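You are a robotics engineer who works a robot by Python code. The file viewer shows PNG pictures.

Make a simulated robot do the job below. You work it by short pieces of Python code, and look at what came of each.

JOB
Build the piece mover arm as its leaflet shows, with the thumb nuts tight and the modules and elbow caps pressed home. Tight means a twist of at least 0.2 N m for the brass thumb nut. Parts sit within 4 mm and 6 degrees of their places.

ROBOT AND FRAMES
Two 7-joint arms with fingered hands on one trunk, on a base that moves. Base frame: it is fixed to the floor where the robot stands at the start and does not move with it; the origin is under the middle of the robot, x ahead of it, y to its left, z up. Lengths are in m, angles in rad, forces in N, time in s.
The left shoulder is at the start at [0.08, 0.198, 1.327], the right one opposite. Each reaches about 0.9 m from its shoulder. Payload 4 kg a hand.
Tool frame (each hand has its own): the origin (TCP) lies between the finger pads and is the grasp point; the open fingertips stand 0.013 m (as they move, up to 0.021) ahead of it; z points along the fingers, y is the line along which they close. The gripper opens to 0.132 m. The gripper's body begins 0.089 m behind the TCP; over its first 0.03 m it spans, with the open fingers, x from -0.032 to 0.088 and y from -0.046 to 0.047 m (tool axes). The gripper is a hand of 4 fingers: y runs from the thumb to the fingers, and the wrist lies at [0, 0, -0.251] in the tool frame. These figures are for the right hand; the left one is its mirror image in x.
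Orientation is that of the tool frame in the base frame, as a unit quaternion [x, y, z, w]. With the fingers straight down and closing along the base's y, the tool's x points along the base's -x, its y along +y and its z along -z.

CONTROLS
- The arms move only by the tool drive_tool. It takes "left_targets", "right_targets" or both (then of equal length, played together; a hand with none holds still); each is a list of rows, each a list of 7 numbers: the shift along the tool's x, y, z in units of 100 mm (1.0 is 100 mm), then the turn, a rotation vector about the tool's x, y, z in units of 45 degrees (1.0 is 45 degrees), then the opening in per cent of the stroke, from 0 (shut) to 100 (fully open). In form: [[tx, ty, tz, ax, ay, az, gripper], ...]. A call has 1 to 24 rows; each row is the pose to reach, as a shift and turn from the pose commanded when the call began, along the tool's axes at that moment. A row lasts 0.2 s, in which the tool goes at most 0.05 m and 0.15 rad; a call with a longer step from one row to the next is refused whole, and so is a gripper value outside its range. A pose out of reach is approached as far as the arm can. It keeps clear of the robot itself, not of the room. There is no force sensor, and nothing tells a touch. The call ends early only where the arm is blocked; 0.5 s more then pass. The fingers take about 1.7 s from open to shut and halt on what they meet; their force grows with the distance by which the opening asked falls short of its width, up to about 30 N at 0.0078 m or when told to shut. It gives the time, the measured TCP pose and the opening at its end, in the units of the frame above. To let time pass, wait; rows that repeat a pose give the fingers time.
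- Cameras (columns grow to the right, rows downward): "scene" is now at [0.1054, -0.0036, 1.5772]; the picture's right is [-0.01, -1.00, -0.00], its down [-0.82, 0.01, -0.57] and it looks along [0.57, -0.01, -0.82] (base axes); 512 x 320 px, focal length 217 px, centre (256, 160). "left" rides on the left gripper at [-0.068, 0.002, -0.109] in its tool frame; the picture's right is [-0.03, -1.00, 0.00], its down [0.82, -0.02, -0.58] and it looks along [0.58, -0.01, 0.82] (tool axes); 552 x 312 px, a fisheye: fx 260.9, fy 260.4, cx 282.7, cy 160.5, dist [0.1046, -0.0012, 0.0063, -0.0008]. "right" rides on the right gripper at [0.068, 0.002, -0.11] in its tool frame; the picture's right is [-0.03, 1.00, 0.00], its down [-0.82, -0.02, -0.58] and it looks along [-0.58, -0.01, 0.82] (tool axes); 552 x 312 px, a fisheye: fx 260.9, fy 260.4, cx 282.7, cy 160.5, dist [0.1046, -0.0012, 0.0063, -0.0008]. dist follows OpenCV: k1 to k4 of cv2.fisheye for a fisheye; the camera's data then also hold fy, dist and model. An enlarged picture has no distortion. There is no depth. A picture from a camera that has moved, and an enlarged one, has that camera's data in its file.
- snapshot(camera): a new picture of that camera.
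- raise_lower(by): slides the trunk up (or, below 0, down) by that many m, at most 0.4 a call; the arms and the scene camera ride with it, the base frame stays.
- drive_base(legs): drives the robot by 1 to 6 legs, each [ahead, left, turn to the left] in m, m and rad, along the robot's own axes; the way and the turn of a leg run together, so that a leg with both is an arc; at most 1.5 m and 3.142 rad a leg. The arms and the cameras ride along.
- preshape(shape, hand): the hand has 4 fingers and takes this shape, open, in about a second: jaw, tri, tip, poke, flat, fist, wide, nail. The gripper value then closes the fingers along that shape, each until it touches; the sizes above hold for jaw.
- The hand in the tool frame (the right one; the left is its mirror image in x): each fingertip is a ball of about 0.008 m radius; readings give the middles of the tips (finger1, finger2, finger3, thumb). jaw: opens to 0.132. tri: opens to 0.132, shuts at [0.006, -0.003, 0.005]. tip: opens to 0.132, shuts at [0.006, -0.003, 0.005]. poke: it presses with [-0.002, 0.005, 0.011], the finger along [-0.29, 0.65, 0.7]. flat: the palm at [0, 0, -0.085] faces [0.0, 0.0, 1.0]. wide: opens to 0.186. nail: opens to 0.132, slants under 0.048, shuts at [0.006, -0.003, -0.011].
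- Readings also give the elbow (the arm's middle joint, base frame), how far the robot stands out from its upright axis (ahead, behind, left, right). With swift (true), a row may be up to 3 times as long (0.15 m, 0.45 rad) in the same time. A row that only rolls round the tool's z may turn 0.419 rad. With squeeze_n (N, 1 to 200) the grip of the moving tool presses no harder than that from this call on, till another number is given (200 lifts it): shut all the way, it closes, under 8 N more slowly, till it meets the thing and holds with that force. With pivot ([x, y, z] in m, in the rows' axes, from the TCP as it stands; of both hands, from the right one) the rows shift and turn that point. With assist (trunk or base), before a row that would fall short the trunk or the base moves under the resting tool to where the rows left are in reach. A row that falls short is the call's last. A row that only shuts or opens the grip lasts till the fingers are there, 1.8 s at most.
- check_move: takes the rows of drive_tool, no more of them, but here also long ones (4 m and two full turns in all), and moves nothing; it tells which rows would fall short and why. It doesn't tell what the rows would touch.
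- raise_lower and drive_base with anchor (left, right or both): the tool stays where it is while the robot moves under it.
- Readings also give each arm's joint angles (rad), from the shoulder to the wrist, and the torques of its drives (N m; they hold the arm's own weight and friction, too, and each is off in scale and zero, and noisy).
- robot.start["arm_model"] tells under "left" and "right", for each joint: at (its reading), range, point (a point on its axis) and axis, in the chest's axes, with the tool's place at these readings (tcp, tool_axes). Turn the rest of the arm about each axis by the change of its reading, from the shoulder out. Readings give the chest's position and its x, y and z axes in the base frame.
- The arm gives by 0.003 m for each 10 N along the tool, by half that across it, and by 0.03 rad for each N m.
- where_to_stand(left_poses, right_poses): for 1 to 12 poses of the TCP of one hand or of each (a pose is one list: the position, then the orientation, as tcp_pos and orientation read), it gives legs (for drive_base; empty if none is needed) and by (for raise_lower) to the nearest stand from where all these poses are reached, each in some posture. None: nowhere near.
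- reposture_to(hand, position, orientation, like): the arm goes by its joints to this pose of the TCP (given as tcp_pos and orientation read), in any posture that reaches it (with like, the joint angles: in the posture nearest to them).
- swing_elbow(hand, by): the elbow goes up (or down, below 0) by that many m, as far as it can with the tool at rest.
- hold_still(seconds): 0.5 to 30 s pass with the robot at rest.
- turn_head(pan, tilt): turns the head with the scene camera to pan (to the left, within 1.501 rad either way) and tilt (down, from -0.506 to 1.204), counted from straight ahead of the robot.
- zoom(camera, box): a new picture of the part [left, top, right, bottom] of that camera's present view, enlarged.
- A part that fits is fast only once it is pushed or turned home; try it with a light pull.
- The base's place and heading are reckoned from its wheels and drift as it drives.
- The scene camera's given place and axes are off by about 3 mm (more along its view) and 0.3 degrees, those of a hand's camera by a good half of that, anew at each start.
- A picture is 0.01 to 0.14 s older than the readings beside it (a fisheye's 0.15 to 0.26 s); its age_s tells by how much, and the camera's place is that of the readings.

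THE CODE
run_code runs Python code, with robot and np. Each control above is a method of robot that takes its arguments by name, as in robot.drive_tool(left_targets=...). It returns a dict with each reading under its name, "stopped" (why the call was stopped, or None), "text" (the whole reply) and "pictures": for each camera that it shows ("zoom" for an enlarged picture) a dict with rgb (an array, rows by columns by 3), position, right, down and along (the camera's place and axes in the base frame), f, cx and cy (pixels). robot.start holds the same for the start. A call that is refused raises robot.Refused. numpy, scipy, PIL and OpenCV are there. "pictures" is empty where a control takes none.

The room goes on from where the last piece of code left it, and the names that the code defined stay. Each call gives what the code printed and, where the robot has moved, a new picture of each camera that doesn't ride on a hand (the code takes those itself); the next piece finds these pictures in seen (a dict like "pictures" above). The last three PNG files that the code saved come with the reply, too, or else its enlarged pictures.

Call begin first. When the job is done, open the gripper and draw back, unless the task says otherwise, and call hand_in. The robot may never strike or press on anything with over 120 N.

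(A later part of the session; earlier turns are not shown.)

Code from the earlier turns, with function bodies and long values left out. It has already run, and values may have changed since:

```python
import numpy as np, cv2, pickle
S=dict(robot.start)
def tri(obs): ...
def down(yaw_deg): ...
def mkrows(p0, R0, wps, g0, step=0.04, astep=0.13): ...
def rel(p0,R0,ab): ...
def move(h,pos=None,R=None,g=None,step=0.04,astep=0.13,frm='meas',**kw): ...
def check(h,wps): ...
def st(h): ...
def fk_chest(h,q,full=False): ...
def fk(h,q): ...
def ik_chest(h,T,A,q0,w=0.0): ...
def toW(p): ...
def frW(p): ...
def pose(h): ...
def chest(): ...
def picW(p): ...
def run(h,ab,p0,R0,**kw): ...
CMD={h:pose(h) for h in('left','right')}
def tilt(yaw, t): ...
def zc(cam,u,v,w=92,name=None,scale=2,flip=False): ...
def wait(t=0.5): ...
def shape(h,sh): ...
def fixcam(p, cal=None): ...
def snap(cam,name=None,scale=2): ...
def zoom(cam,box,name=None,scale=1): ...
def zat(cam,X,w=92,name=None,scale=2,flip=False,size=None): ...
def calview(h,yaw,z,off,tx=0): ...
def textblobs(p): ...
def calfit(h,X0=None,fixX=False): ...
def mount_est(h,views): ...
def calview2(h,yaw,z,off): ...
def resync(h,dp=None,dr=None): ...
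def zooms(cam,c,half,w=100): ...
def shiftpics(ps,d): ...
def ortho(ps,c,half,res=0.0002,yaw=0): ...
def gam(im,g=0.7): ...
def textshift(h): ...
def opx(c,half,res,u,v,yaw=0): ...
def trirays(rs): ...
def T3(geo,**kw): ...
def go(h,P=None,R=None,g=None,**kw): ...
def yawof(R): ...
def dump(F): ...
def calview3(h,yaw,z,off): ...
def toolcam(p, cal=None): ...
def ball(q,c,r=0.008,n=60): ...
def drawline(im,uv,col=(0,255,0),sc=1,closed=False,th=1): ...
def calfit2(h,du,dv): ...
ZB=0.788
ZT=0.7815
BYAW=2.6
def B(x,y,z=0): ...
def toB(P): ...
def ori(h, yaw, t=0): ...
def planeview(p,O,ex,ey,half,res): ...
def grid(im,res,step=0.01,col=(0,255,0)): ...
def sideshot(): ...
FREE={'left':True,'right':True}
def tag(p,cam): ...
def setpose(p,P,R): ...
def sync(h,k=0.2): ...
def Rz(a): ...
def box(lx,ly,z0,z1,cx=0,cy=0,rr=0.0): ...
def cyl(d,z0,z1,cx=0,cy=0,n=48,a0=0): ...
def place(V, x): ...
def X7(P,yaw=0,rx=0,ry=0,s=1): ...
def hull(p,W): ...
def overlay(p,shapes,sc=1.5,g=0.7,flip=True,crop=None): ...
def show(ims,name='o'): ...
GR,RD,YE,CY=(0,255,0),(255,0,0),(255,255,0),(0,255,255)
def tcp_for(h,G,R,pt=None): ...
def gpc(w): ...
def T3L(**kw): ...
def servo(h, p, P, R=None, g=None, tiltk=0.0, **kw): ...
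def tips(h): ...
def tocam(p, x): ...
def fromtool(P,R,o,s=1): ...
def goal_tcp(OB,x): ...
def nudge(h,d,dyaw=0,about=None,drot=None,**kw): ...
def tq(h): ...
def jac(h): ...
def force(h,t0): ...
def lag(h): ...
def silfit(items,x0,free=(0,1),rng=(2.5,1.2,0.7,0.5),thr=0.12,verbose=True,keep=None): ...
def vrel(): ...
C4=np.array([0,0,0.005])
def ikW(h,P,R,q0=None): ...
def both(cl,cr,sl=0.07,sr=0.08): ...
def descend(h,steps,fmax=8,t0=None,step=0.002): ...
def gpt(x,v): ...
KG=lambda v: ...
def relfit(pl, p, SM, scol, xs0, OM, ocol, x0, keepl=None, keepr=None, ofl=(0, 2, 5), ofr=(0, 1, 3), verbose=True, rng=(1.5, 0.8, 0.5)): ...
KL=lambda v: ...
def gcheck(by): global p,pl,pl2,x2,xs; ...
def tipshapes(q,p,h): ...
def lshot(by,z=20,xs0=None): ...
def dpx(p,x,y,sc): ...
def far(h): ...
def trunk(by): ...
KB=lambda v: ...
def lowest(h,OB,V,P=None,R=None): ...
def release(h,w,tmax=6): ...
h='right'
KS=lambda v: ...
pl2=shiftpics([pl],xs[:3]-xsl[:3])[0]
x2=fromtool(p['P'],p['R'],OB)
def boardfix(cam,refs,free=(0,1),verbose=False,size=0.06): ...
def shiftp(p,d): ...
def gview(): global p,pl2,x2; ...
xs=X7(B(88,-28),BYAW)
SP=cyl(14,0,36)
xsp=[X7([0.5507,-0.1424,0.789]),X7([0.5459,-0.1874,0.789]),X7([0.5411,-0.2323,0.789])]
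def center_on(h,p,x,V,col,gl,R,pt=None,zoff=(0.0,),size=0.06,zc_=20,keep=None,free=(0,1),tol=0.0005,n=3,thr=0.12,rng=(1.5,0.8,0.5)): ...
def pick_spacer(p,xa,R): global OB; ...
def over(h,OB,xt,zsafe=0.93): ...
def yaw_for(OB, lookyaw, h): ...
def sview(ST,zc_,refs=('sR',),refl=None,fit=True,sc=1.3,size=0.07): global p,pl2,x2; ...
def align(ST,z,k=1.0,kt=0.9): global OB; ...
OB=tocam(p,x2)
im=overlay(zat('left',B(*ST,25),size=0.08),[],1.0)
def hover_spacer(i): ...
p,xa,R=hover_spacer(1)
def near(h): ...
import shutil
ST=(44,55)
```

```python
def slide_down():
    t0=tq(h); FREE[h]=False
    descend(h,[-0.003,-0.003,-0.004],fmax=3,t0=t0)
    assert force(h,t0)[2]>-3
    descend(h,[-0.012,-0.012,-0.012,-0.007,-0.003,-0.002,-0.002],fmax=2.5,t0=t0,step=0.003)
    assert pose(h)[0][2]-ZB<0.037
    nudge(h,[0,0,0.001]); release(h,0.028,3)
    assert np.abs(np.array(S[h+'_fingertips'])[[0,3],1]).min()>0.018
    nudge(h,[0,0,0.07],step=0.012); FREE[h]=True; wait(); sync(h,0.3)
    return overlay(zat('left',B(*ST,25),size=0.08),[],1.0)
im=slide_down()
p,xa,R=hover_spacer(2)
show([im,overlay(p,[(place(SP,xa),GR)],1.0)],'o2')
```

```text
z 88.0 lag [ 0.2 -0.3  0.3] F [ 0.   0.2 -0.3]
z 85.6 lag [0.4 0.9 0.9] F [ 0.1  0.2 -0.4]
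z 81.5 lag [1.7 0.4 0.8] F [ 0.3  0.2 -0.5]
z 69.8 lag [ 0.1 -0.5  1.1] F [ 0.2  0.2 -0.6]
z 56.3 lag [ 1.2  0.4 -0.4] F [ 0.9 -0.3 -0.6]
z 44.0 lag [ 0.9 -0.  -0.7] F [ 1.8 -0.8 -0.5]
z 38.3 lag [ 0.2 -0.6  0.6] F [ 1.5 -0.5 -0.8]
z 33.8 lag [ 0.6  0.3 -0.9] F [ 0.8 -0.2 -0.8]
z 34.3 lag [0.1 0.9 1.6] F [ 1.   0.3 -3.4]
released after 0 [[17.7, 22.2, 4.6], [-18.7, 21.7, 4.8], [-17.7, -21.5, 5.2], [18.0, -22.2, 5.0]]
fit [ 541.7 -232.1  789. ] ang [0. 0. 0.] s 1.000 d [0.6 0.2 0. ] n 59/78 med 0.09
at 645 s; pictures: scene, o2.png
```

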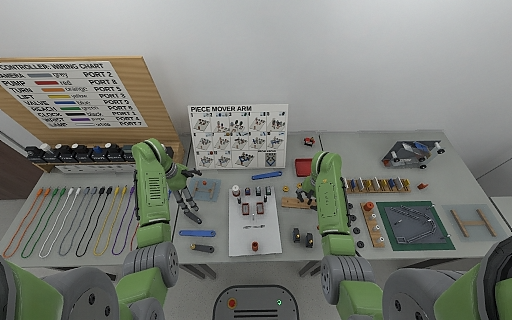

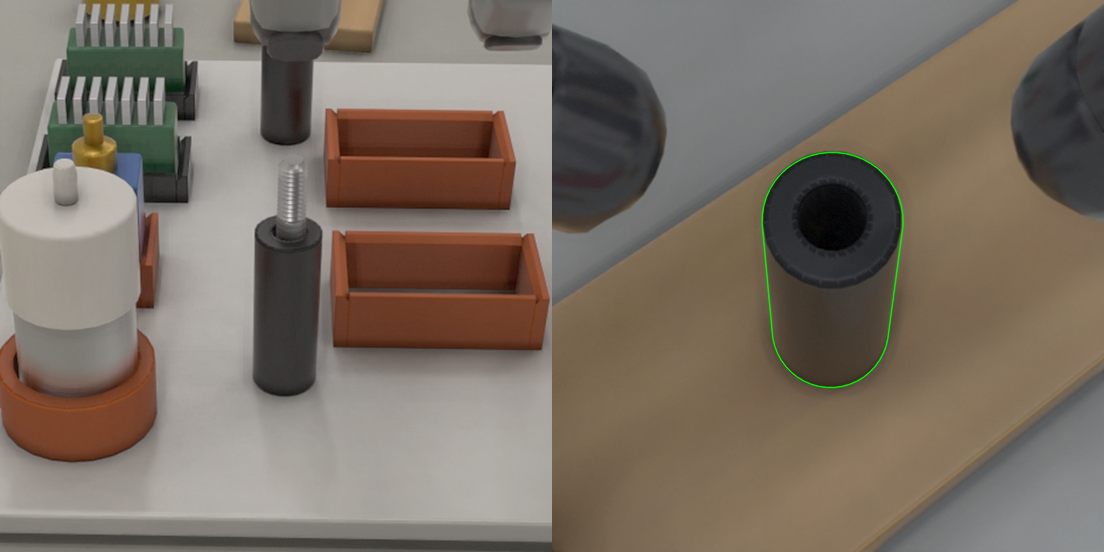

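```python
pick_spacer(p,xa,R)
assert abs(OB[0][0]-0.018)<0.004
ST=(-34,0)
go('left',[0.48,0.19,0.905],ori('left',-90+BYAW,16),step=0.02)
go(h,[CMD[h][0][0],CMD[h][0][1],0.925],step=0.02); go(h,[0.50,-0.1,0.925],ori(h,70),step=0.03)
over(h,OB,X7(B(*ST,66),yaw_for(OB,BYAW,h)),0.925)
sview(ST,68,refs=('sL','sR'),refl=('sL',),sc=1.2)
```

```text
err [-0.2  0.3 -1.2] [ 541.4 -232.3  789. ]
err [ 0.  -0.  -0.4] [ 541.3 -232.1  789. ]
[[19.0, 13.3, 5.3], [-17.8, 4.1, 1.8], [-17.0, -5.9, 2.9], [18.2, -10.3, 4.9]]
fit [ 540.2 -232.4  789. ] ang [0. 0. 0.] s 1.000 d [-1.1 -0.2  0. ] n 44/50 med 0.10
[18.012   0.871  34.2947]
[-0.1489  0.0007 -0.2278]
[[19.0, 13.3, 5.3], [-17.8, 4.1, 1.8], [-17.0, -5.9, 2.9], [18.2, -10.3, 4.9]]
right t=664.9 [0.4952 0.0046 0.888 ] z [ 0.004  -0.0003 -1.    ] yaw 2.4 w 0.0064 q [-0.515  0.044  0.316  1.477  2.292  2.311  1.194]
fit [508.5   6.7 787.3] ang [2.6 0.  0. ] s 1.000 d [-1.7  0.  -0.7] n 176/188 med 0.09
fit [509.    6.7 788. ] ang [2.6 0.  0. ] s 1.000 d [-1.2 -0.   0. ] n 122/396 med 0.06
fit [478.    5.5 852.8] ang [-137.7    1.     0.6] s 1.000 d [-0.   0.5 -1. ] n 128/147 med 0.08
rel [ 1.8  0.4 64.8 -0.   1.   0.6] inhand [18.   1.4 35.3]
at 665 s; pictures: scene, o.png
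```

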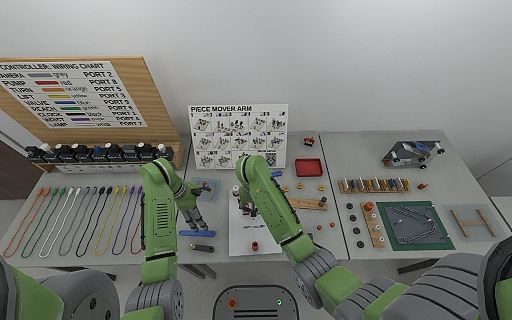

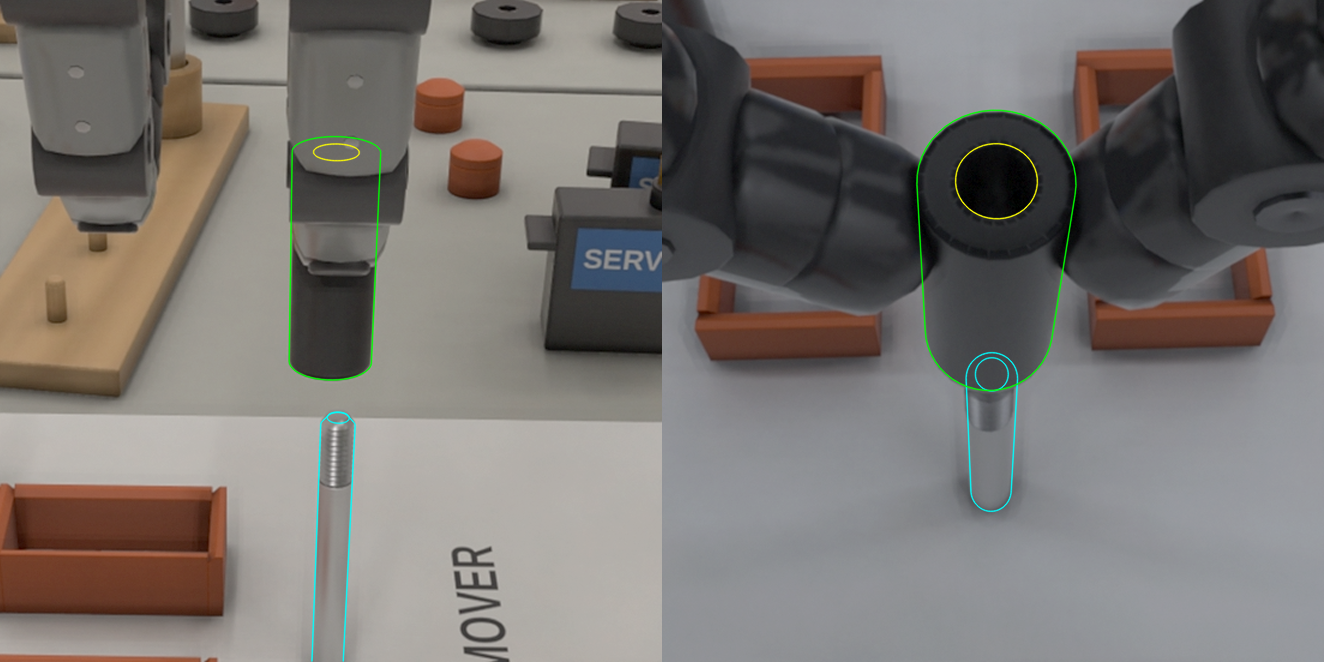

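```python
align(ST,56,k=0.8,kt=0.7); sview(ST,62,refs=('sL','sR'),refl=('sL',),size=0.06,sc=1.0)
e=(B(*ST)-x2[:3])[:2]
if np.abs(e).max()>0.0006:
    nudge(h,[0.75*e[0],0.75*e[1],0]); wait(); sview(ST,62,refs=('sL','sR'),refl=('sL',),size=0.06,sc=1.0); e=(B(*ST)-x2[:3])[:2]
assert np.abs(e).max()<0.001
im=slide_down()
SVB=box(40,20,0,35,rr=0.8)
xs1=X7([0.403,-0.1592,ZT-0.0005],0); xs2=X7([0.3837,-0.2063,ZT-0.0005],-6.6)
R=ori(h,0); go(h,[0.40,-0.159,0.92],R,g=gpc(0.04),step=0.03); sync(h,0.4)
go(h,[0.40,-0.159,0.875],R,step=0.02); wait(0.6); sync(h,0.3); st(h)
p=zat(h,[0.395,-0.18,0.80],size=0.11)
show([im,overlay(p,[(place(SVB,xs1),GR),(place(SVB,xs2),GR),(place(box(40,20,34.9,35),xs1),YE)],1.4)],'o2')
```

```text
fit [508.5   6.7 787.3] ang [2.6 0.  0. ] s 1.000 d [-1.7  0.  -0.7] n 177/188 med 0.09
fit [510.1   6.7 788. ] ang [2.6 0.  0. ] s 1.000 d [-0.1  0.   0. ] n 185/392 med 0.11
fit [475.8   4.5 843.5] ang [-137.6    0.5    0.3] s 1.000 d [ 0.3  0.  -1.1] n 114/145 med 0.07
rel [-0.5 -0.7 55.5 -0.   0.5  0.3] inhand [17.7  1.4 36.4]
fit [508.5   6.7 787.3] ang [2.6 0.  0. ] s 1.000 d [-1.7  0.  -0.7] n 178/188 med 0.09
fit [509.4   6.7 788. ] ang [2.6 0.  0. ] s 1.000 d [-0.8 -0.   0. ] n 173/393 med 0.10
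fit [476.7   5.1 844. ] ang [-137.6    0.5    0.2] s 1.000 d [ 0.2  0.  -0.6] n 118/145 med 0.09
rel [ 0.4 -0.  56.  -0.   0.5  0.2] inhand [17.8  1.4 36. ]
z 90.7 lag [ 0.3 -1.8  2.2] F [ 0.5  0.8 -0.8]
z 85.7 lag [ 0.8 -2.2  0.2] F [ 0.6  1.  -0.9]
z 81.5 lag [ 0.1  0.  -0. ] F [ 0.5  0.8 -0.8]
z 69.8 lag [-0.7  0.5  0.3] F [ 0.3  0.6 -0.5]
z 58.5 lag [-0.5 -0.5  1. ] F [ 0.4  0.4 -1.2]
z 46.6 lag [-0.  -2.1  1.1] F [ 0.3 -0.2 -1. ]
z 39.3 lag [ 0.3 -0.7  0.8] F [ 0.4  0.6 -1. ]
z 36.9 lag [ 0.7 -1.2  1.4] F [ 0.4 -0.  -1.3]
z 35.2 lag [ 0.7 -2.1  1.7] F [ 0.8 -0.2 -3.7]
released after 0 [[17.3, 21.8, 4.8], [-17.5, 21.7, 4.6], [-17.7, -22.2, 5.4], [17.9, -22.2, 5.3]]
right t=689.9 [ 0.4003 -0.1585  0.876 ] z [ 0.0024  0.0038 -1.    ] yaw 0.1 w 0.0395 q [-0.134 -0.436  0.384  1.874  2.306  2.297  0.866]
at 690 s; pictures: scene, o.png, o2.png
```

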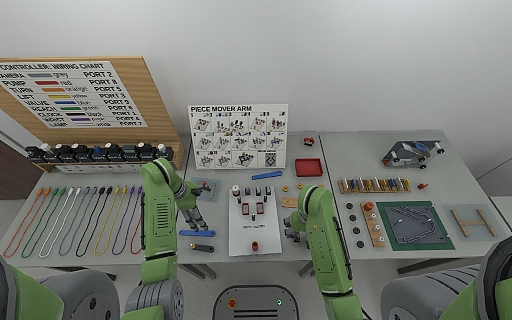

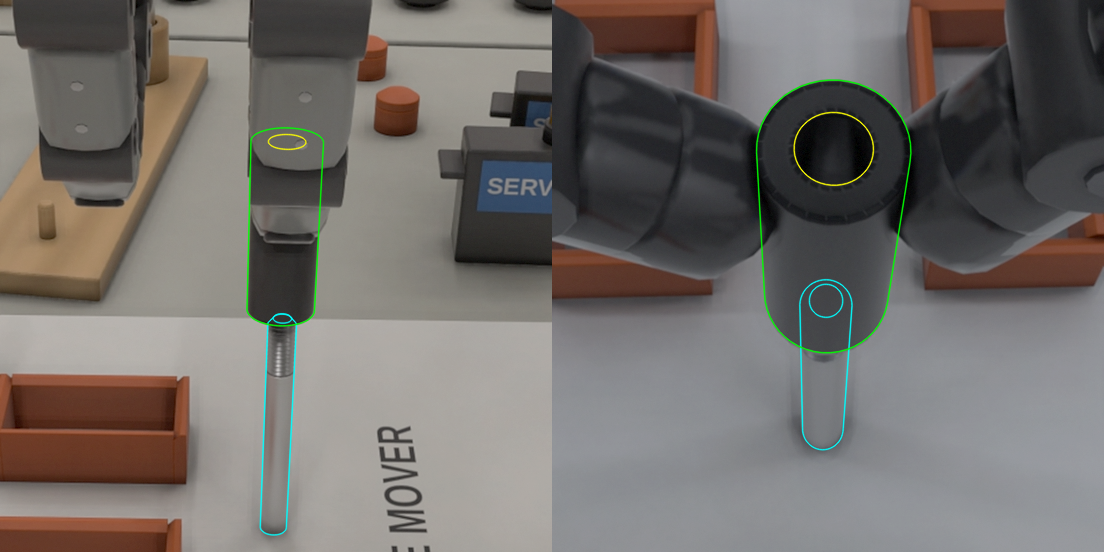

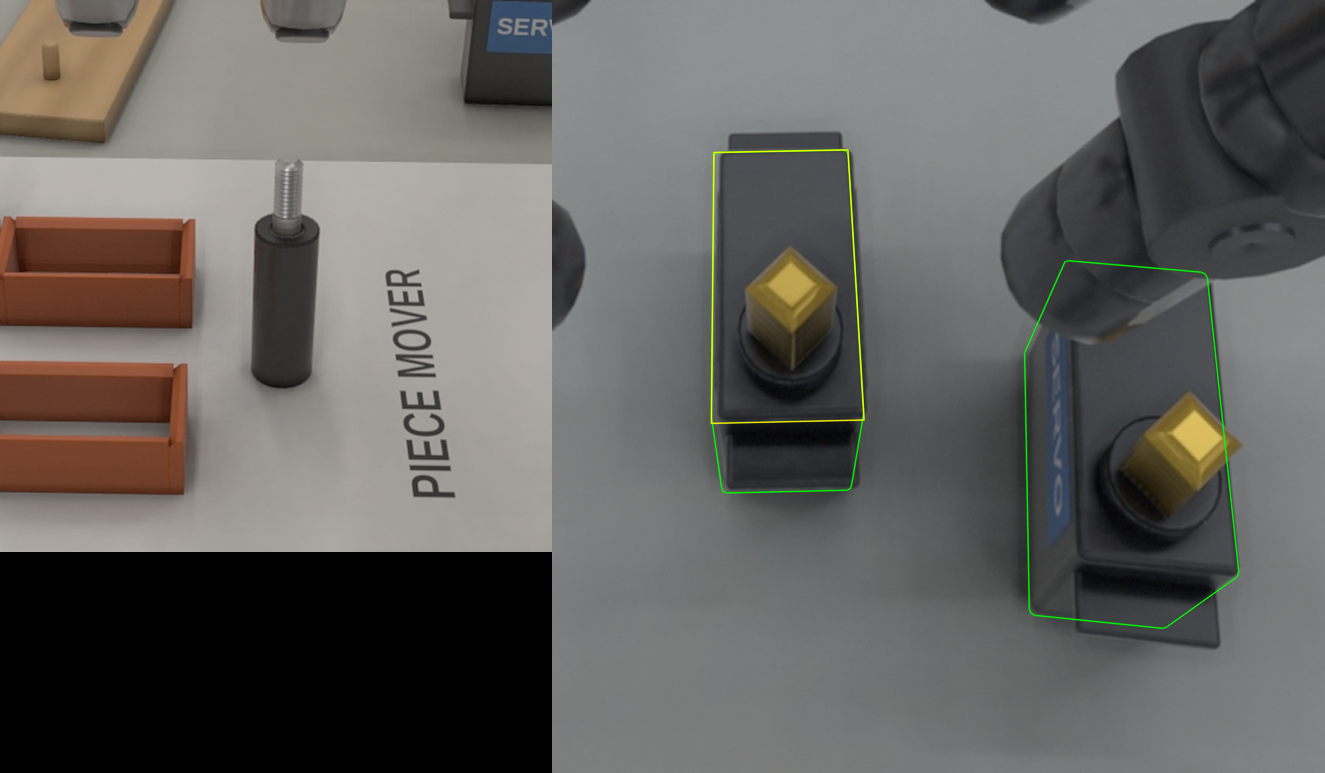

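```python
SVT=box(40,20,34.9,35,rr=0.8); SVTAB=box(54,18,23.5,26.5,rr=0.5)
KV=lambda v:abs(v[0])<19.5 and v[2]>25
def fit_servo(p,x,verbose=True):
    return silfit([(p,SVB,'dark',1,lambda v:abs(v[0])<18 and v[2]>25),(p,SVTAB,'dark',1,lambda v:abs(v[0])>26 and abs(v[1])<8)],x,(0,1,3),rng=(1.8,0.8,0.5),verbose=verbose)
xs1=fit_servo(p,xs1); xs2=fit_servo(p,xs2)
R=ori(h,xs1[3]); go(h,g=gpc(0.028))
servo(h,p,tcp_for(h,gpt(xs1,[11,0,45]),R),R,step=0.01); wait(0.6)
p=zat(h,gpt(xs1,[0,0,25]),size=0.085); xs1=fit_servo(p,xs1)
servo(h,p,tcp_for(h,gpt(xs1,[11,0,29]),R),R,step=0.006); wait(0.6)
p=zat(h,gpt(xs1,[0,0,25]),size=0.1); xs1=fit_servo(p,xs1); print((tcp_for(h,gpt(xs1,[11,0,29]),R)-p['P'])*1000)
show(overlay(p,[(place(SVB,xs1),GR),(place(SVT,xs1),YE),(place(SVTAB,xs1),CY)],1.4))
```

```text
fit [ 404.6 -159.9  781. ] ang [-0.1  0.   0. ] s 1.000 d [ 1.6 -0.7  0. ] n 112/132 med 0.04
fit [ 384.7 -206.8  781. ] ang [-7.3  0.   0. ] s 1.000 d [ 1.  -0.5  0. ] n 72/97 med 0.02
fit [ 403.7 -159.4  781. ] ang [-0.3  0.   0. ] s 1.000 d [-0.8  0.5  0. ] n 99/149 med 0.06
fit [ 403.8 -160.5  781. ] ang [0.7 0.  0. ] s 1.000 d [ 0.1 -1.1  0. ] n 96/145 med 0.13
[-0.2526 -0.9024  0.9273]
at 695 s; pictures: scene, o.png
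```

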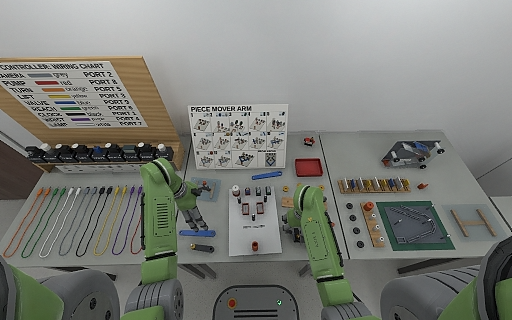

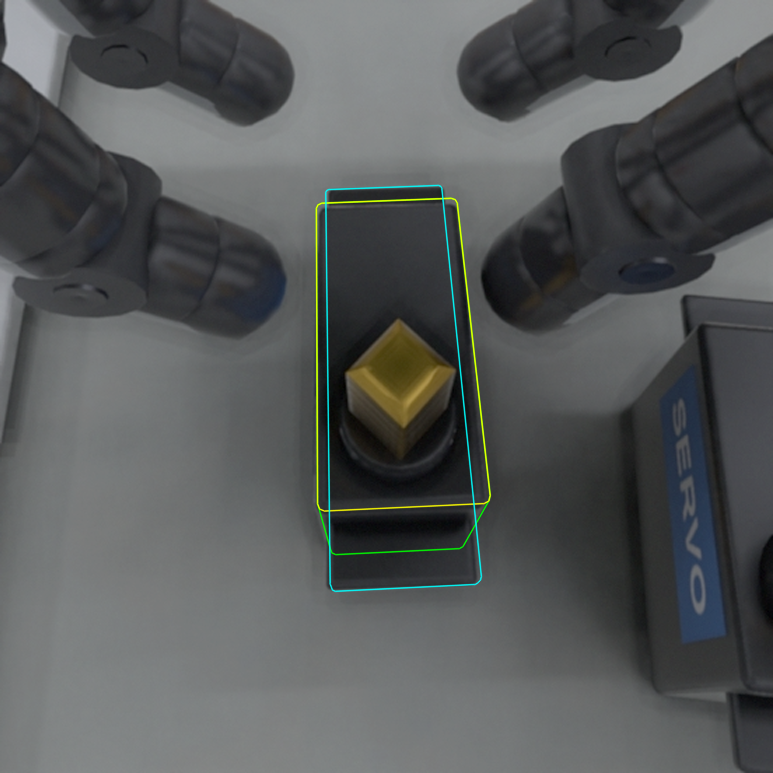

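```python
go(h,g=gpc(0.011),squeeze_n=20); wait(1.0); print(tips(h))
z0=CMD[h][0][2]
nudge(h,[0,0,0.005],step=0.003); nudge(h,[0.05,0.012,0],step=0.012); wait()
t0=tq(h); FREE[h]=False; descend(h,[-0.003,-0.002,-0.001],fmax=2,t0=t0); FREE[h]=True
release(h,0.034,3); assert np.abs(np.array(S[h+'_fingertips'])[[0,3],1]).min()>0.021
nudge(h,[0,0,0.045],step=0.012); xs1[:2]+=[0.05,0.012]
R=ori(h,0); go(h,tcp_for(h,gpt(xs1,[-1,0,72]),R,C4),R); wait(0.6); sync(h,0.3)
p=zat(h,gpt(xs1,[0,0,25]),size=0.085); xs1=fit_servo(p,xs1)
show(overlay(p,[(place(SVB,xs1),GR),(place(SVT,xs1),YE),(place(SVTAB,xs1),CY)],1.2))
```

```text
[[17.5, 15.3, 5.7], [-18.2, 6.4, 1.7], [-17.4, -4.6, 1.4], [18.0, -13.6, 5.9]]
z 27.9 lag [ 1.1  0.2 -0.5] F [ 0.   0.  -0.3]
z 26.9 lag [1.4 0.3 0.5] F [ 0.1  0.  -0.3]
z 26.4 lag [ 0.1 -0.2  1. ] F [-0.2  0.3 -1. ]
released after 0 [[17.7, 24.6, 5.5], [-18.6, 25.3, 5.8], [-18.2, -24.7, 4.5], [17.6, -25.0, 5.5]]
fit [ 453.1 -147.   781. ] ang [3.7 0.  0. ] s 1.000 d [-0.7  1.5  0. ] n 50/132 med 0.24
at 708 s; pictures: scene, o.png
```

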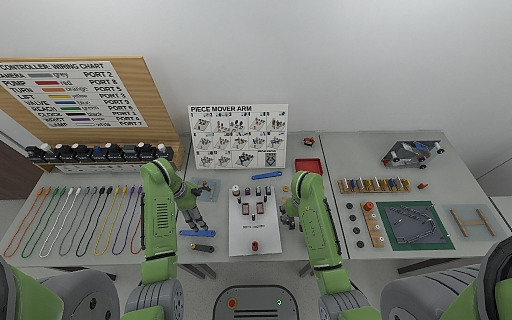

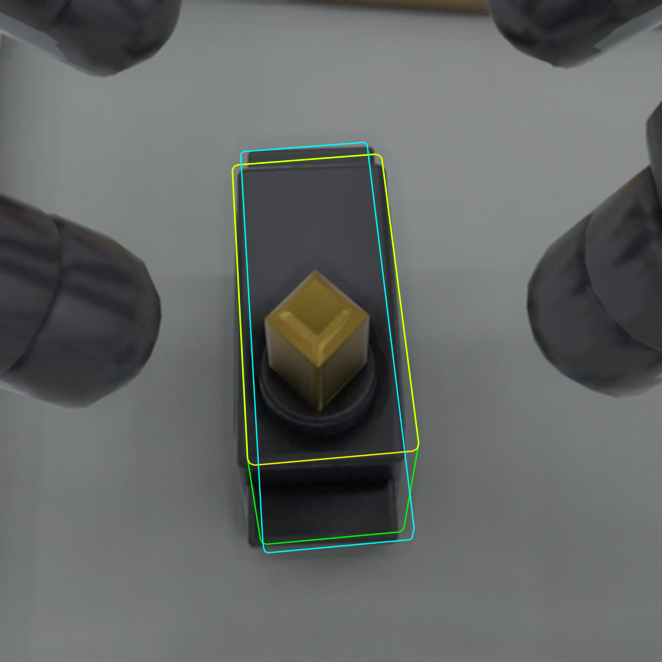

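```python
xs1[3]=0.3; xs1[1]+=0.0005; xs1=fit_servo(p,xs1)
def pick_servo(p,x):
    global OB
    R=ori(h,x[3]); go(h,g=gpc(0.028)); gl=[-1,0,29]
    servo(h,p,tcp_for(h,gpt(x,gl)+[0,0,0.012],R,C4),R,step=0.01); wait(0.6)
    p=zat(h,gpt(x,[0,0,25]),size=0.085); x=fit_servo(p,x); R=ori(h,x[3])
    servo(h,p,tcp_for(h,gpt(x,gl),R,C4),R,step=0.006); wait(0.6)
    for i in range(3):
        p=zat(h,gpt(x,[0,0,25]),size=0.085); x=fit_servo(p,x); e=tcp_for(h,gpt(x,gl),R,C4)-p['P']; print('err',e*1000)
        if np.abs(e[:2]).max()<0.0006 or i==2: break
        nudge(h,0.75*e); wait(0.6)
    sh=lambda x:[(place(SVB,x),GR),(place(SVT,x),YE),(place(SVTAB,x),CY)]
    im0=overlay(p,sh(x),0.9)
    go(h,g=gpc(0.0135),squeeze_n=200); wait(1.0); print(tips(h))
    p=zat(h,gpt(x,[0,0,25]),size=0.085); x1=fit_servo(p,x); OB=tocam(p,x1); print(OB[0]*1000,np.degrees((OB[1]*R).as_rotvec()))
    im1=overlay(p,sh(x1),0.9)
    nudge(h,[0,0,0.02],step=0.006); wait(3.0); print(tips(h))
    x0=fromtool(*CMD[h],OB); p=zat(h,gpt(x0,[0,0,25]),size=0.085); x2=fromtool(p['P'],p['R'],OB)
    show([im0,im1,overlay(p,sh(x2),0.9)])
pick_servo(p,xs1)
```

```text
fit [ 453.4 -146.5  781. ] ang [0.6 0.  0. ] s 1.000 d [ 0.3 -0.   0. ] n 96/132 med 0.07
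fit [ 452.5 -146.3  781. ] ang [0.7 0.  0. ] s 1.000 d [-0.9  0.3  0. ] n 88/129 med 0.09
fit [ 451.  -147.3  781. ] ang [0.6 0.  0. ] s 1.000 d [-1.6 -1.   0. ] n 95/127 med 0.11
err [-1.6142 -0.6604  1.2383]
fit [ 451.6 -147.4  781. ] ang [0.7 0.  0. ] s 1.000 d [ 0.7 -0.1  0. ] n 89/127 med 0.09
err [-0.4139 -0.9469 -0.8636]
fit [ 451.2 -146.8  781. ] ang [0.6 0.  0. ] s 1.000 d [-0.4  0.6  0. ] n 89/127 med 0.09
err [-0.3564 -0.0621 -0.1411]
[[18.1, 14.7, 4.2], [-18.6, 13.9, 4.4], [-18.2, -16.6, 3.2], [19.3, -14.3, 4.0]]
fit [ 451.8 -147.3  781. ] ang [-0.3  0.   0. ] s 1.000 d [ 0.6 -0.5  0. ] n 68/127 med 0.09
[-1.392  -0.6492 34.0303] [ 0.1337 -0.2598  0.245 ]
[[18.1, 14.7, 4.2], [-18.6, 13.9, 4.4], [-18.2, -16.6, 3.2], [19.3, -14.3, 4.0]]
at 720 s; pictures: scene, o.png
```

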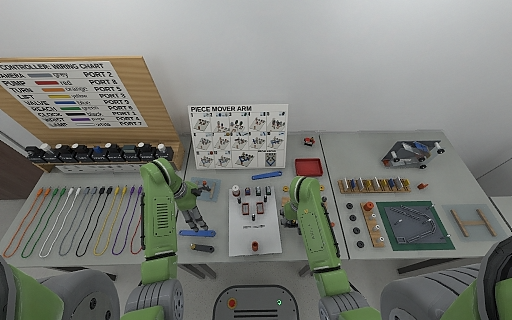

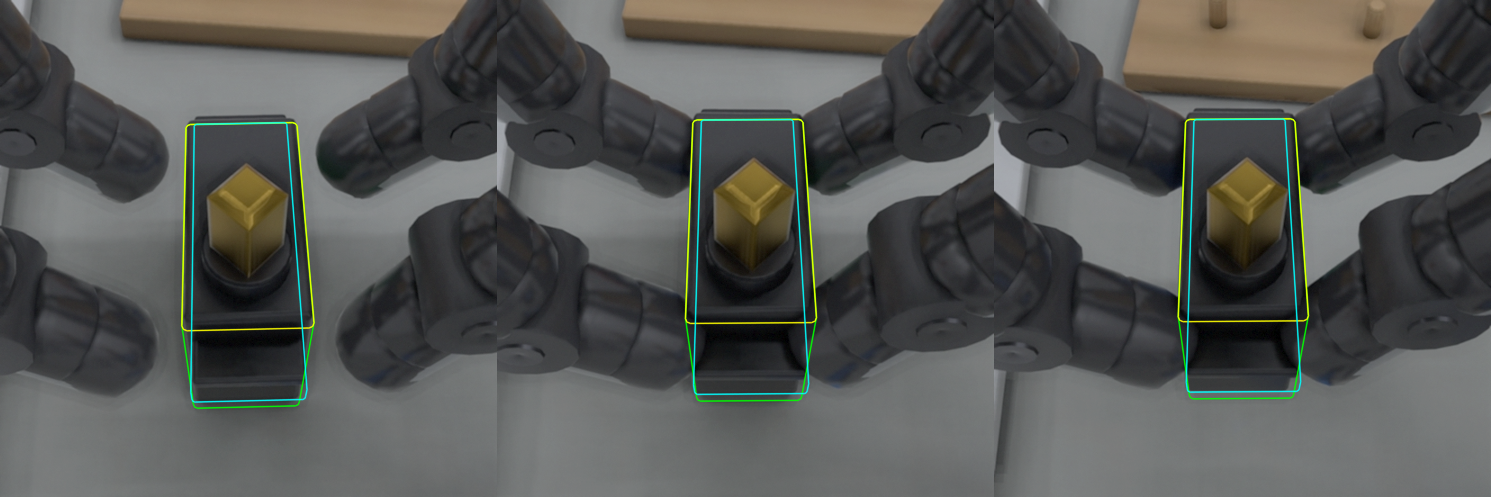

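```python
def diamond(s,z0,z1,cx=-10):
    r=s/np.sqrt(2); return np.array([[cx+a*r,b*r,z] for z in(z0,z1) for a,b in((1,0),(0,1),(-1,0),(0,-1))])/1000
SHF=np.vstack([diamond(8,39,53.3),diamond(4.6,55.4,55.5)])
def fit_servo(p,x,verbose=True,free=(0,1,3)):
    x=silfit([(p,SHF,'gold',1,lambda v:v[2]>44)],x,(0,1),rng=(3,1.5,0.6),verbose=False)
    return silfit([(p,SHF,'gold',1,lambda v:v[2]>44),(p,SVB,'dark',1,lambda v:v[2]>33 and (abs(v[0])<9 or v[0]>19.5))],x,free,rng=(0.8,0.5),verbose=verbose)
shs=lambda x:[(place(SVB,x),GR),(place(SVT,x),YE),(place(SVTAB,x),CY),(place(SHF,x),RD)]
x0=fromtool(*CMD[h],OB); p=zat(h,gpt(x0,[0,0,30]),size=0.07); x2=fit_servo(p,fromtool(p['P'],p['R'],OB)); print(tocam(p,x2)[0]*1000)
show(overlay(p,shs(x2),1.4))
```

```text
fit [ 455.  -148.4  801. ] ang [-0.8 -0.  -0. ] s 1.000 d [1.  0.7 0. ] n 64/98 med 0.05
[-3.8318 -0.6371 34.0196]
at 720 s; pictures: o.png
```

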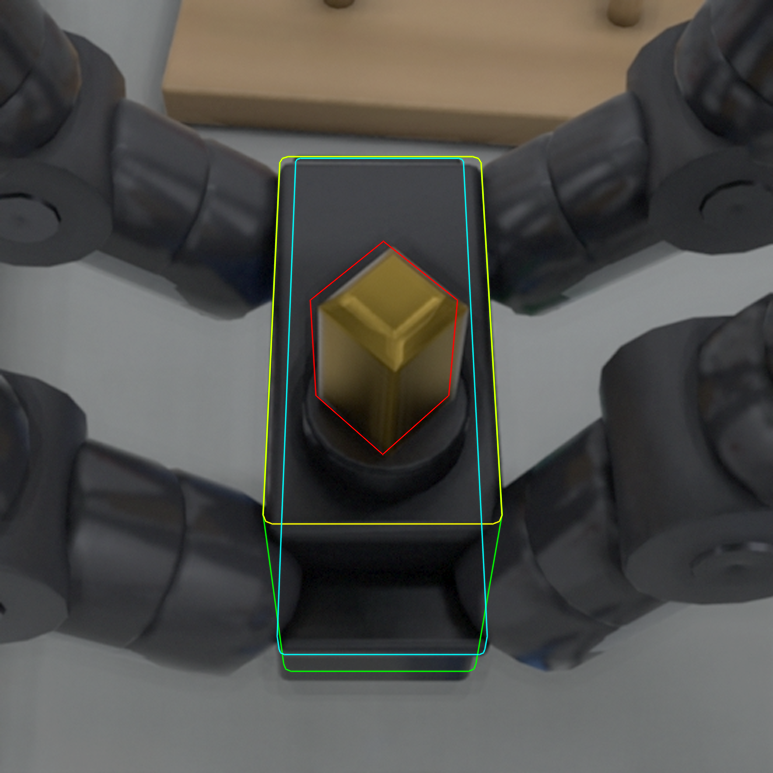

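```python
t0=tq(h); FREE[h]=False; nudge(h,[0,0,-0.017],step=0.005); descend(h,[-0.002,-0.002,-0.001],fmax=2,t0=t0); FREE[h]=True
release(h,0.030,3); assert np.abs(np.array(S[h+'_fingertips'])[:,1]).min()>0.020
nudge(h,[0.002,0,0.015],step=0.008); wait(0.6); sync(h,0.3)
x2[2]=0.781; x2[4:6]=0; p=zat(h,gpt(x2,[0,0,30]),size=0.075); xs1=fit_servo(p,x2)
show(overlay(p,shs(xs1),1.3),'o2')
def pick_servo(p,x,off=-0.5):
    global OB
    R=ori(h,x[3]); go(h,g=gpc(0.028)); gl=[off,0,29]
    servo(h,p,tcp_for(h,gpt(x,gl)+[0,0,0.012],R,C4),R,step=0.01); wait(0.6)
    p=zat(h,gpt(x,[0,0,30]),size=0.075); x=fit_servo(p,x); R=ori(h,x[3])
    servo(h,p,tcp_for(h,gpt(x,gl),R,C4),R,step=0.006); wait(0.6)
    for i in range(3):
        p=zat(h,gpt(x,[0,0,30]),size=0.075); x=fit_servo(p,x); e=tcp_for(h,gpt(x,gl),R,C4)-p['P']; print('err',e*1000)
        if np.abs(e[:2]).max()<0.0006 or i==2: break
        nudge(h,0.75*e); wait(0.6)
    im0=overlay(p,shs(x),0.9)
    go(h,g=gpc(0.0135),squeeze_n=200); wait(1.0); print(tips(h))
    p=zat(h,gpt(x,[0,0,30]),size=0.075); x1=fit_servo(p,x); OB=tocam(p,x1); print(OB[0]*1000,np.degrees((OB[1]*R).as_rotvec()))
    im1=overlay(p,shs(x1),0.9)
    nudge(h,[0,0,0.02],step=0.006); wait(2.0); print(tips(h))
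    x0=fromtool(*CMD[h],OB); p=zat(h,gpt(x0,[0,0,30]),size=0.075); x2=fromtool(p['P'],p['R'],OB)
    show([im0,im1,overlay(p,shs(x2),0.9)])
pick_servo(p,xs1)
```

```text
z 27.6 lag [ 1.   0.7 -0.6] F [-0.2 -0.2  0.7]
z 27.5 lag [ 0.7 -0.2  1.3] F [-0.  -0.1  0.4]
z 25.7 lag [1.1 1.7 0.5] F [-0.7 -0.1 -0.6]
released after 0 [[18.6, 22.7, 4.3], [-17.5, 22.5, 5.2], [-18.7, -23.1, 4.2], [18.4, -22.4, 4.9]]
fit [ 453.5 -148.1  781. ] ang [-0.1  0.   0. ] s 1.000 d [-0.   0.2  0. ] n 53/101 med 0.15
fit [ 452.9 -148.4  781. ] ang [0.1 0.  0. ] s 1.000 d [0.  0.1 0. ] n 53/101 med 0.14
fit [ 454.4 -148.   781. ] ang [-0.5  0.   0. ] s 1.000 d [0.4 0.1 0. ] n 76/99 med 0.08
err [ 1.2499 -0.0428  0.2503]
fit [ 453.4 -147.6  781. ] ang [-0.6  0.   0. ] s 1.000 d [0.5 0.2 0. ] n 71/100 med 0.10
err [-0.1353  0.7942  0.0098]
fit [ 454.7 -148.2  781. ] ang [-0.3  0.   0. ] s 1.000 d [0.5 0.2 0. ] n 76/100 med 0.06
err [ 0.7383 -0.4416 -0.4835]
[[18.4, 16.1, 3.3], [-18.2, 15.0, 5.5], [-17.6, -14.7, 4.1], [18.7, -14.0, 4.7]]
fit [ 455.6 -147.7  781. ] ang [-0.4  0.   0. ] s 1.000 d [ 0.6 -0.1  0. ] n 76/98 med 0.07
[-2.373   0.0407 34.3742] [ 0.0242 -0.3367  0.3347]
[[18.4, 16.1, 3.3], [-18.2, 15.0, 5.5], [-17.6, -14.7, 4.1], [18.7, -14.0, 4.7]]
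at 738 s; pictures: scene, o2.png, o.png
```

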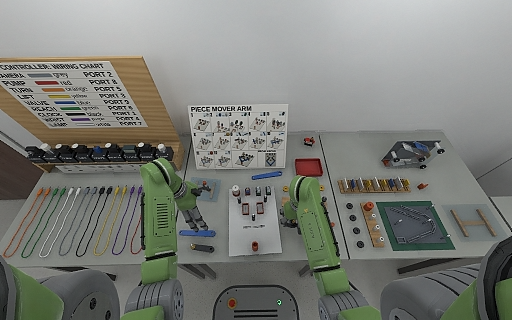

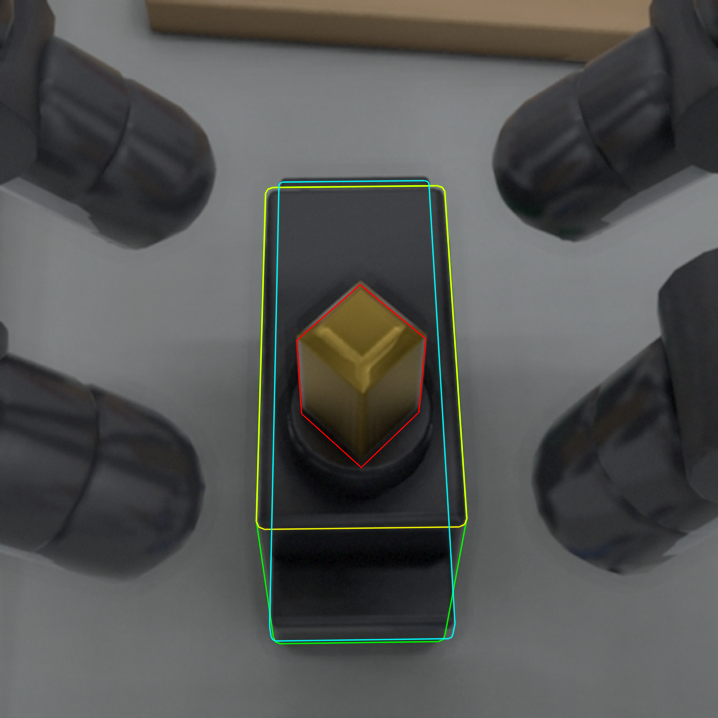

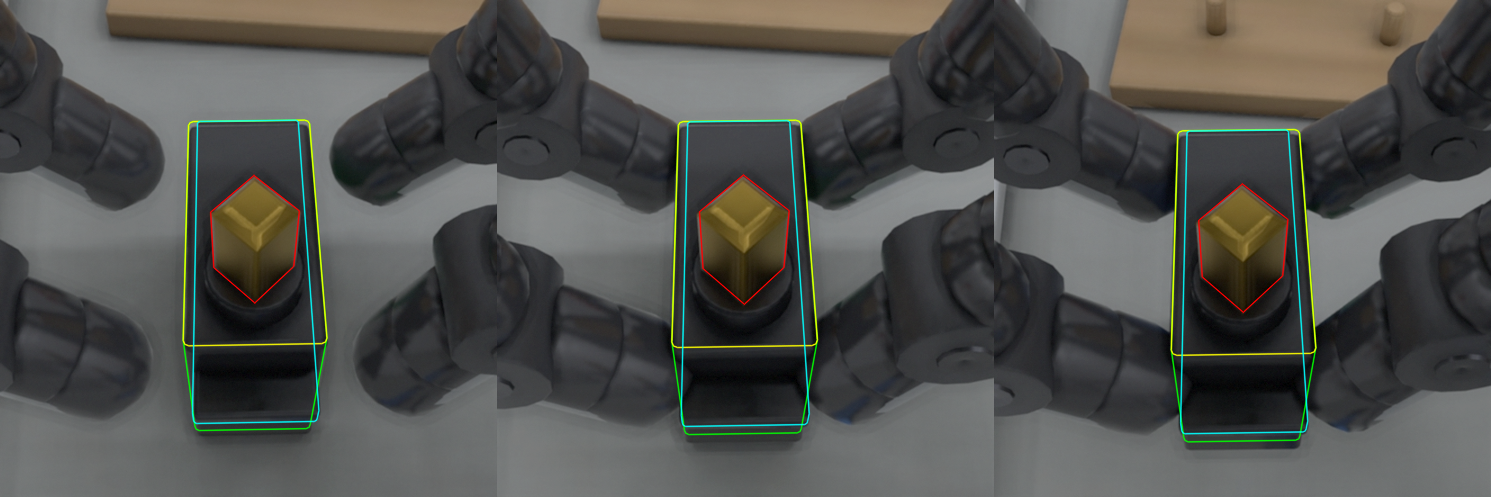

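```python
go('left',[0.52,0.17,0.905],ori('left',-90+BYAW,16),step=0.02)
OB=(OB[0]+[0.0007,0,0],OB[1])
BY=-30; over(h,OB,X7(B(10,BY,30),BYAW),0.92)
SS=box(47,27,0,14)
def vview(BY,zc_,fit=True,sc=1.3,refs=None):
    global pl2,p,x2,xs
    k='sR' if BY<0 else 'sL'
    dl=boardfix('left',[k],(0,2),True,0.08); dr=boardfix('right',refs or [k],(0,1),True,0.08)
    pl,p=both(B(10,BY,zc_),B(5,BY,zc_+5),0.085,0.085); pl2=shiftp(pl,dl); p=shiftp(p,dr); xs=X7(B(10,BY),BYAW)
    x2=fromtool(p['P'],p['R'],OB)
    if fit: x2=silfit([(pl2,SVB,'dark',1,lambda v:v[2]<12),(p,SHF,'gold',1,lambda v:v[2]>44),(p,SVB,'dark',1,lambda v:v[2]>33 and (abs(v[0])<9 or v[0]>19.5))],x2,(0,1,2,3,4,5),rng=(1.5,0.8,0.4))
    print('rel',((x2-xs)*[1000,1000,1000,1,1,1,0])[:6].round(1),'inhand',(tocam(p,x2)[0]*1000).round(1),tips(h))
    sh=shs(x2)+[(place(SS,xs),CY)]
    show([overlay(pl2,sh,sc),overlay(p,sh,sc)])
vview(BY,30)
```

```text
right t=745.0 [ 0.52   -0.0217  0.8515] z [-0.0021 -0.0019 -1.    ] yaw 3.3 w 0.0175 q [-0.429  0.115  0.223  1.382  2.403  2.136  1.204]
fit [508.2   6.7 787.7] ang [2.6 0.  0. ] s 1.000 d [-2.   0.  -0.3] n 174/186 med 0.08
fit [509.9   6.8 788. ] ang [2.6 0.  0. ] s 1.000 d [-0.3  0.1  0. ] n 68/199 med 0.03
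fit [521.2 -22.7 818.3] ang [ 2.7 -2.  -0.2] s 1.000 d [-1.  -1.2  0.8] n 140/178 med 0.03
rel [-0.4  0.1 30.3  0.1 -2.  -0.2] inhand [-0.6 -1.1 33.6] [[18.4, 16.1, 3.3], [-18.2, 15.0, 5.5], [-17.6, -14.7, 4.1], [18.7, -14.0, 4.7]]
at 745 s; pictures: scene, o.png
```

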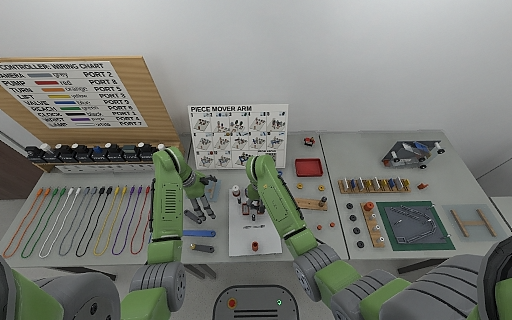

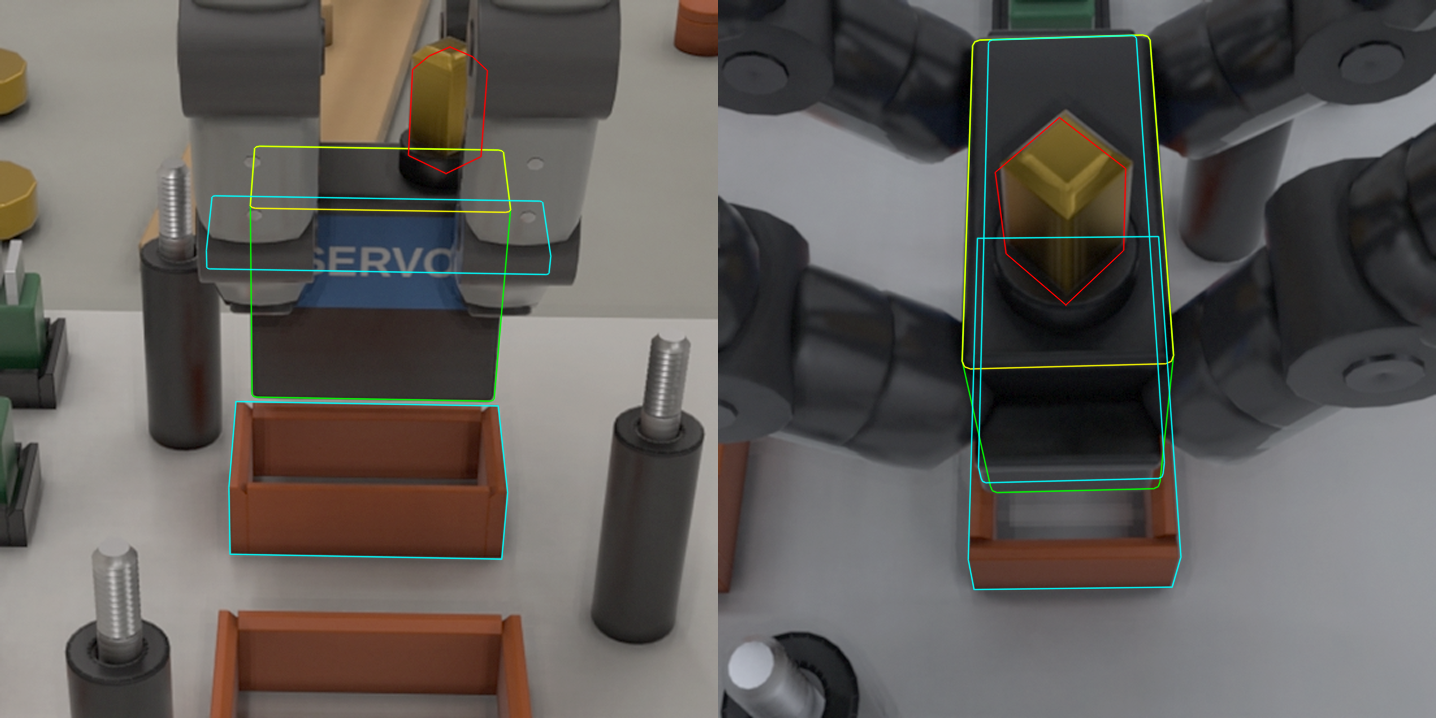

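```python
OB=(np.array([-0.0007,OB[0][1],0.0336]),OB[1]); x2=fromtool(p['P'],p['R'],OB)
d=xs[:3]+[0,0,0.016]-x2[:3]; d[:2]*=0.8; nudge(h,d,step=0.005); wait(0.6); vview(BY,22,fit=False)
```

```text
fit [508.1   6.7 787.9] ang [2.6 0.  0. ] s 1.000 d [-2.1  0.  -0.1] n 125/186 med 0.05
fit [510.9   6.1 788. ] ang [2.6 0.  0. ] s 1.000 d [ 0.7 -0.6  0. ] n 95/195 med 0.03
rel [-1.4 -0.2 16.8  0.3 -0.1 -0.2] inhand [-0.7  0.  33.6] [[18.4, 16.1, 3.3], [-18.2, 15.0, 5.5], [-17.6, -14.7, 4.1], [18.7, -14.0, 4.7]]
at 746 s; pictures: scene, o.png
```

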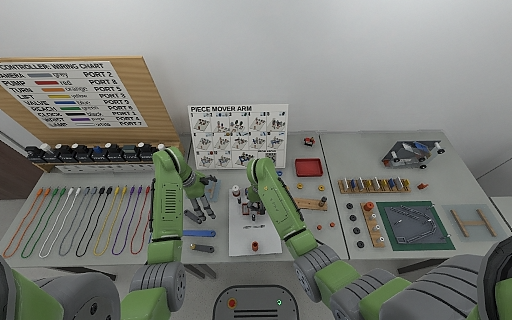

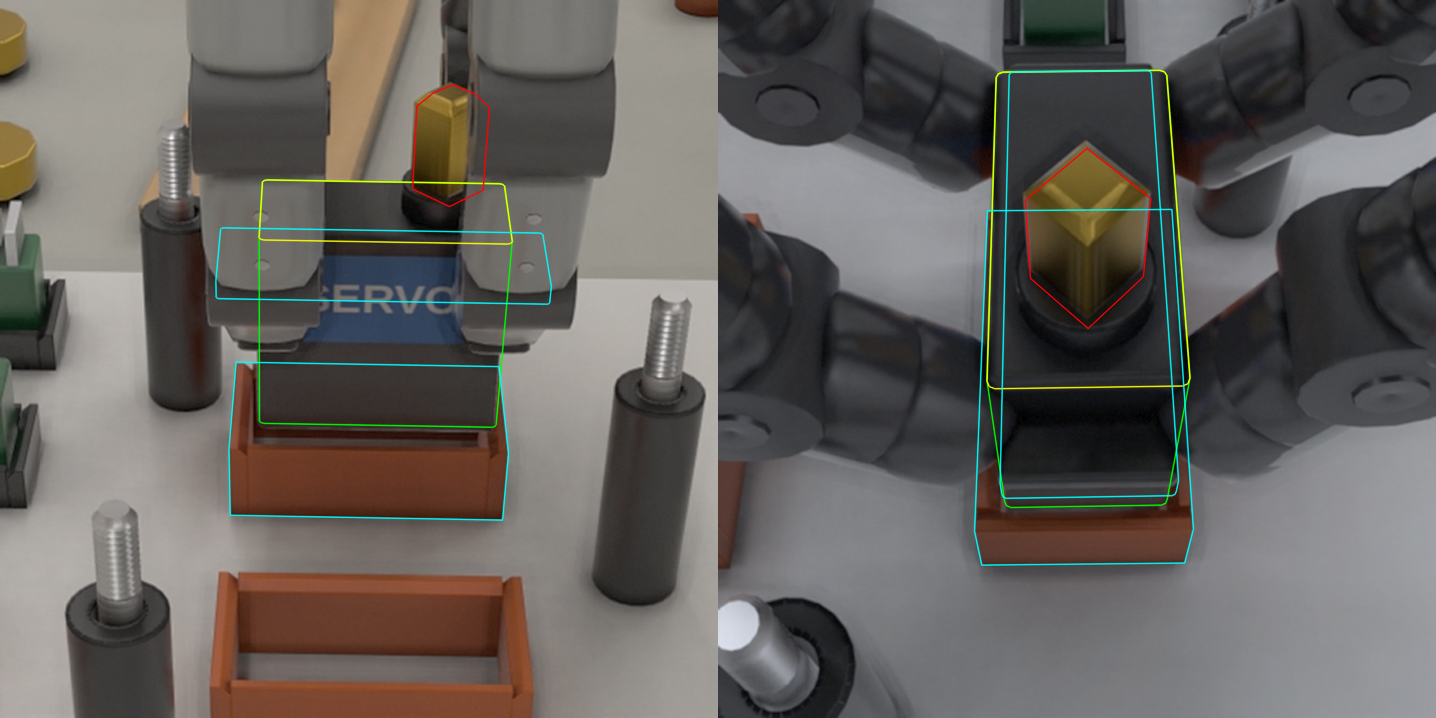

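```python
t0=tq(h); FREE[h]=False
nudge(h,[0.0009,0.0001,-0.001]); wait()
descend(h,[-0.003,-0.003,-0.004,-0.004,-0.002,-0.002,-0.002],fmax=5,t0=t0); vview(BY,22,fit=False,sc=1.2)
```

```text
z 45.3 lag [-0.3 -0.5 -0.6] F [ 0.2 -1.1 -0.2]
z 42.9 lag [-1.4  0.2  0. ] F [-0.2 -1.  -0.3]
z 39.5 lag [-1.2  1.4  0.6] F [ 0.2  0.1 -0.2]
z 34.4 lag [-0.7  0.4 -0.5] F [ 0.1  0.2 -0.6]
z 34.0 lag [-0.7  0.6  1.1] F [-0.1  0.8 -2.1]
z 35.6 lag [-1.5  1.7  4.7] F [ 0.6  0.7 -5.6]
fit [508.3   6.7 787.9] ang [2.6 0.  0. ] s 1.000 d [-1.9  0.  -0.1] n 98/186 med 0.05
fit [509.4   6.8 788. ] ang [2.6 0.  0. ] s 1.000 d [-0.8  0.1  0. ] n 108/192 med 0.04
rel [-0.2  0.2  1.4  0.3 -0.1 -0.3] inhand [-0.7  0.  33.6] [[18.1, 15.4, 3.7], [-18.2, 15.0, 5.5], [-18.5, -14.9, 4.7], [19.9, -15.0, 3.8]]
at 755 s; pictures: scene, o.png
```

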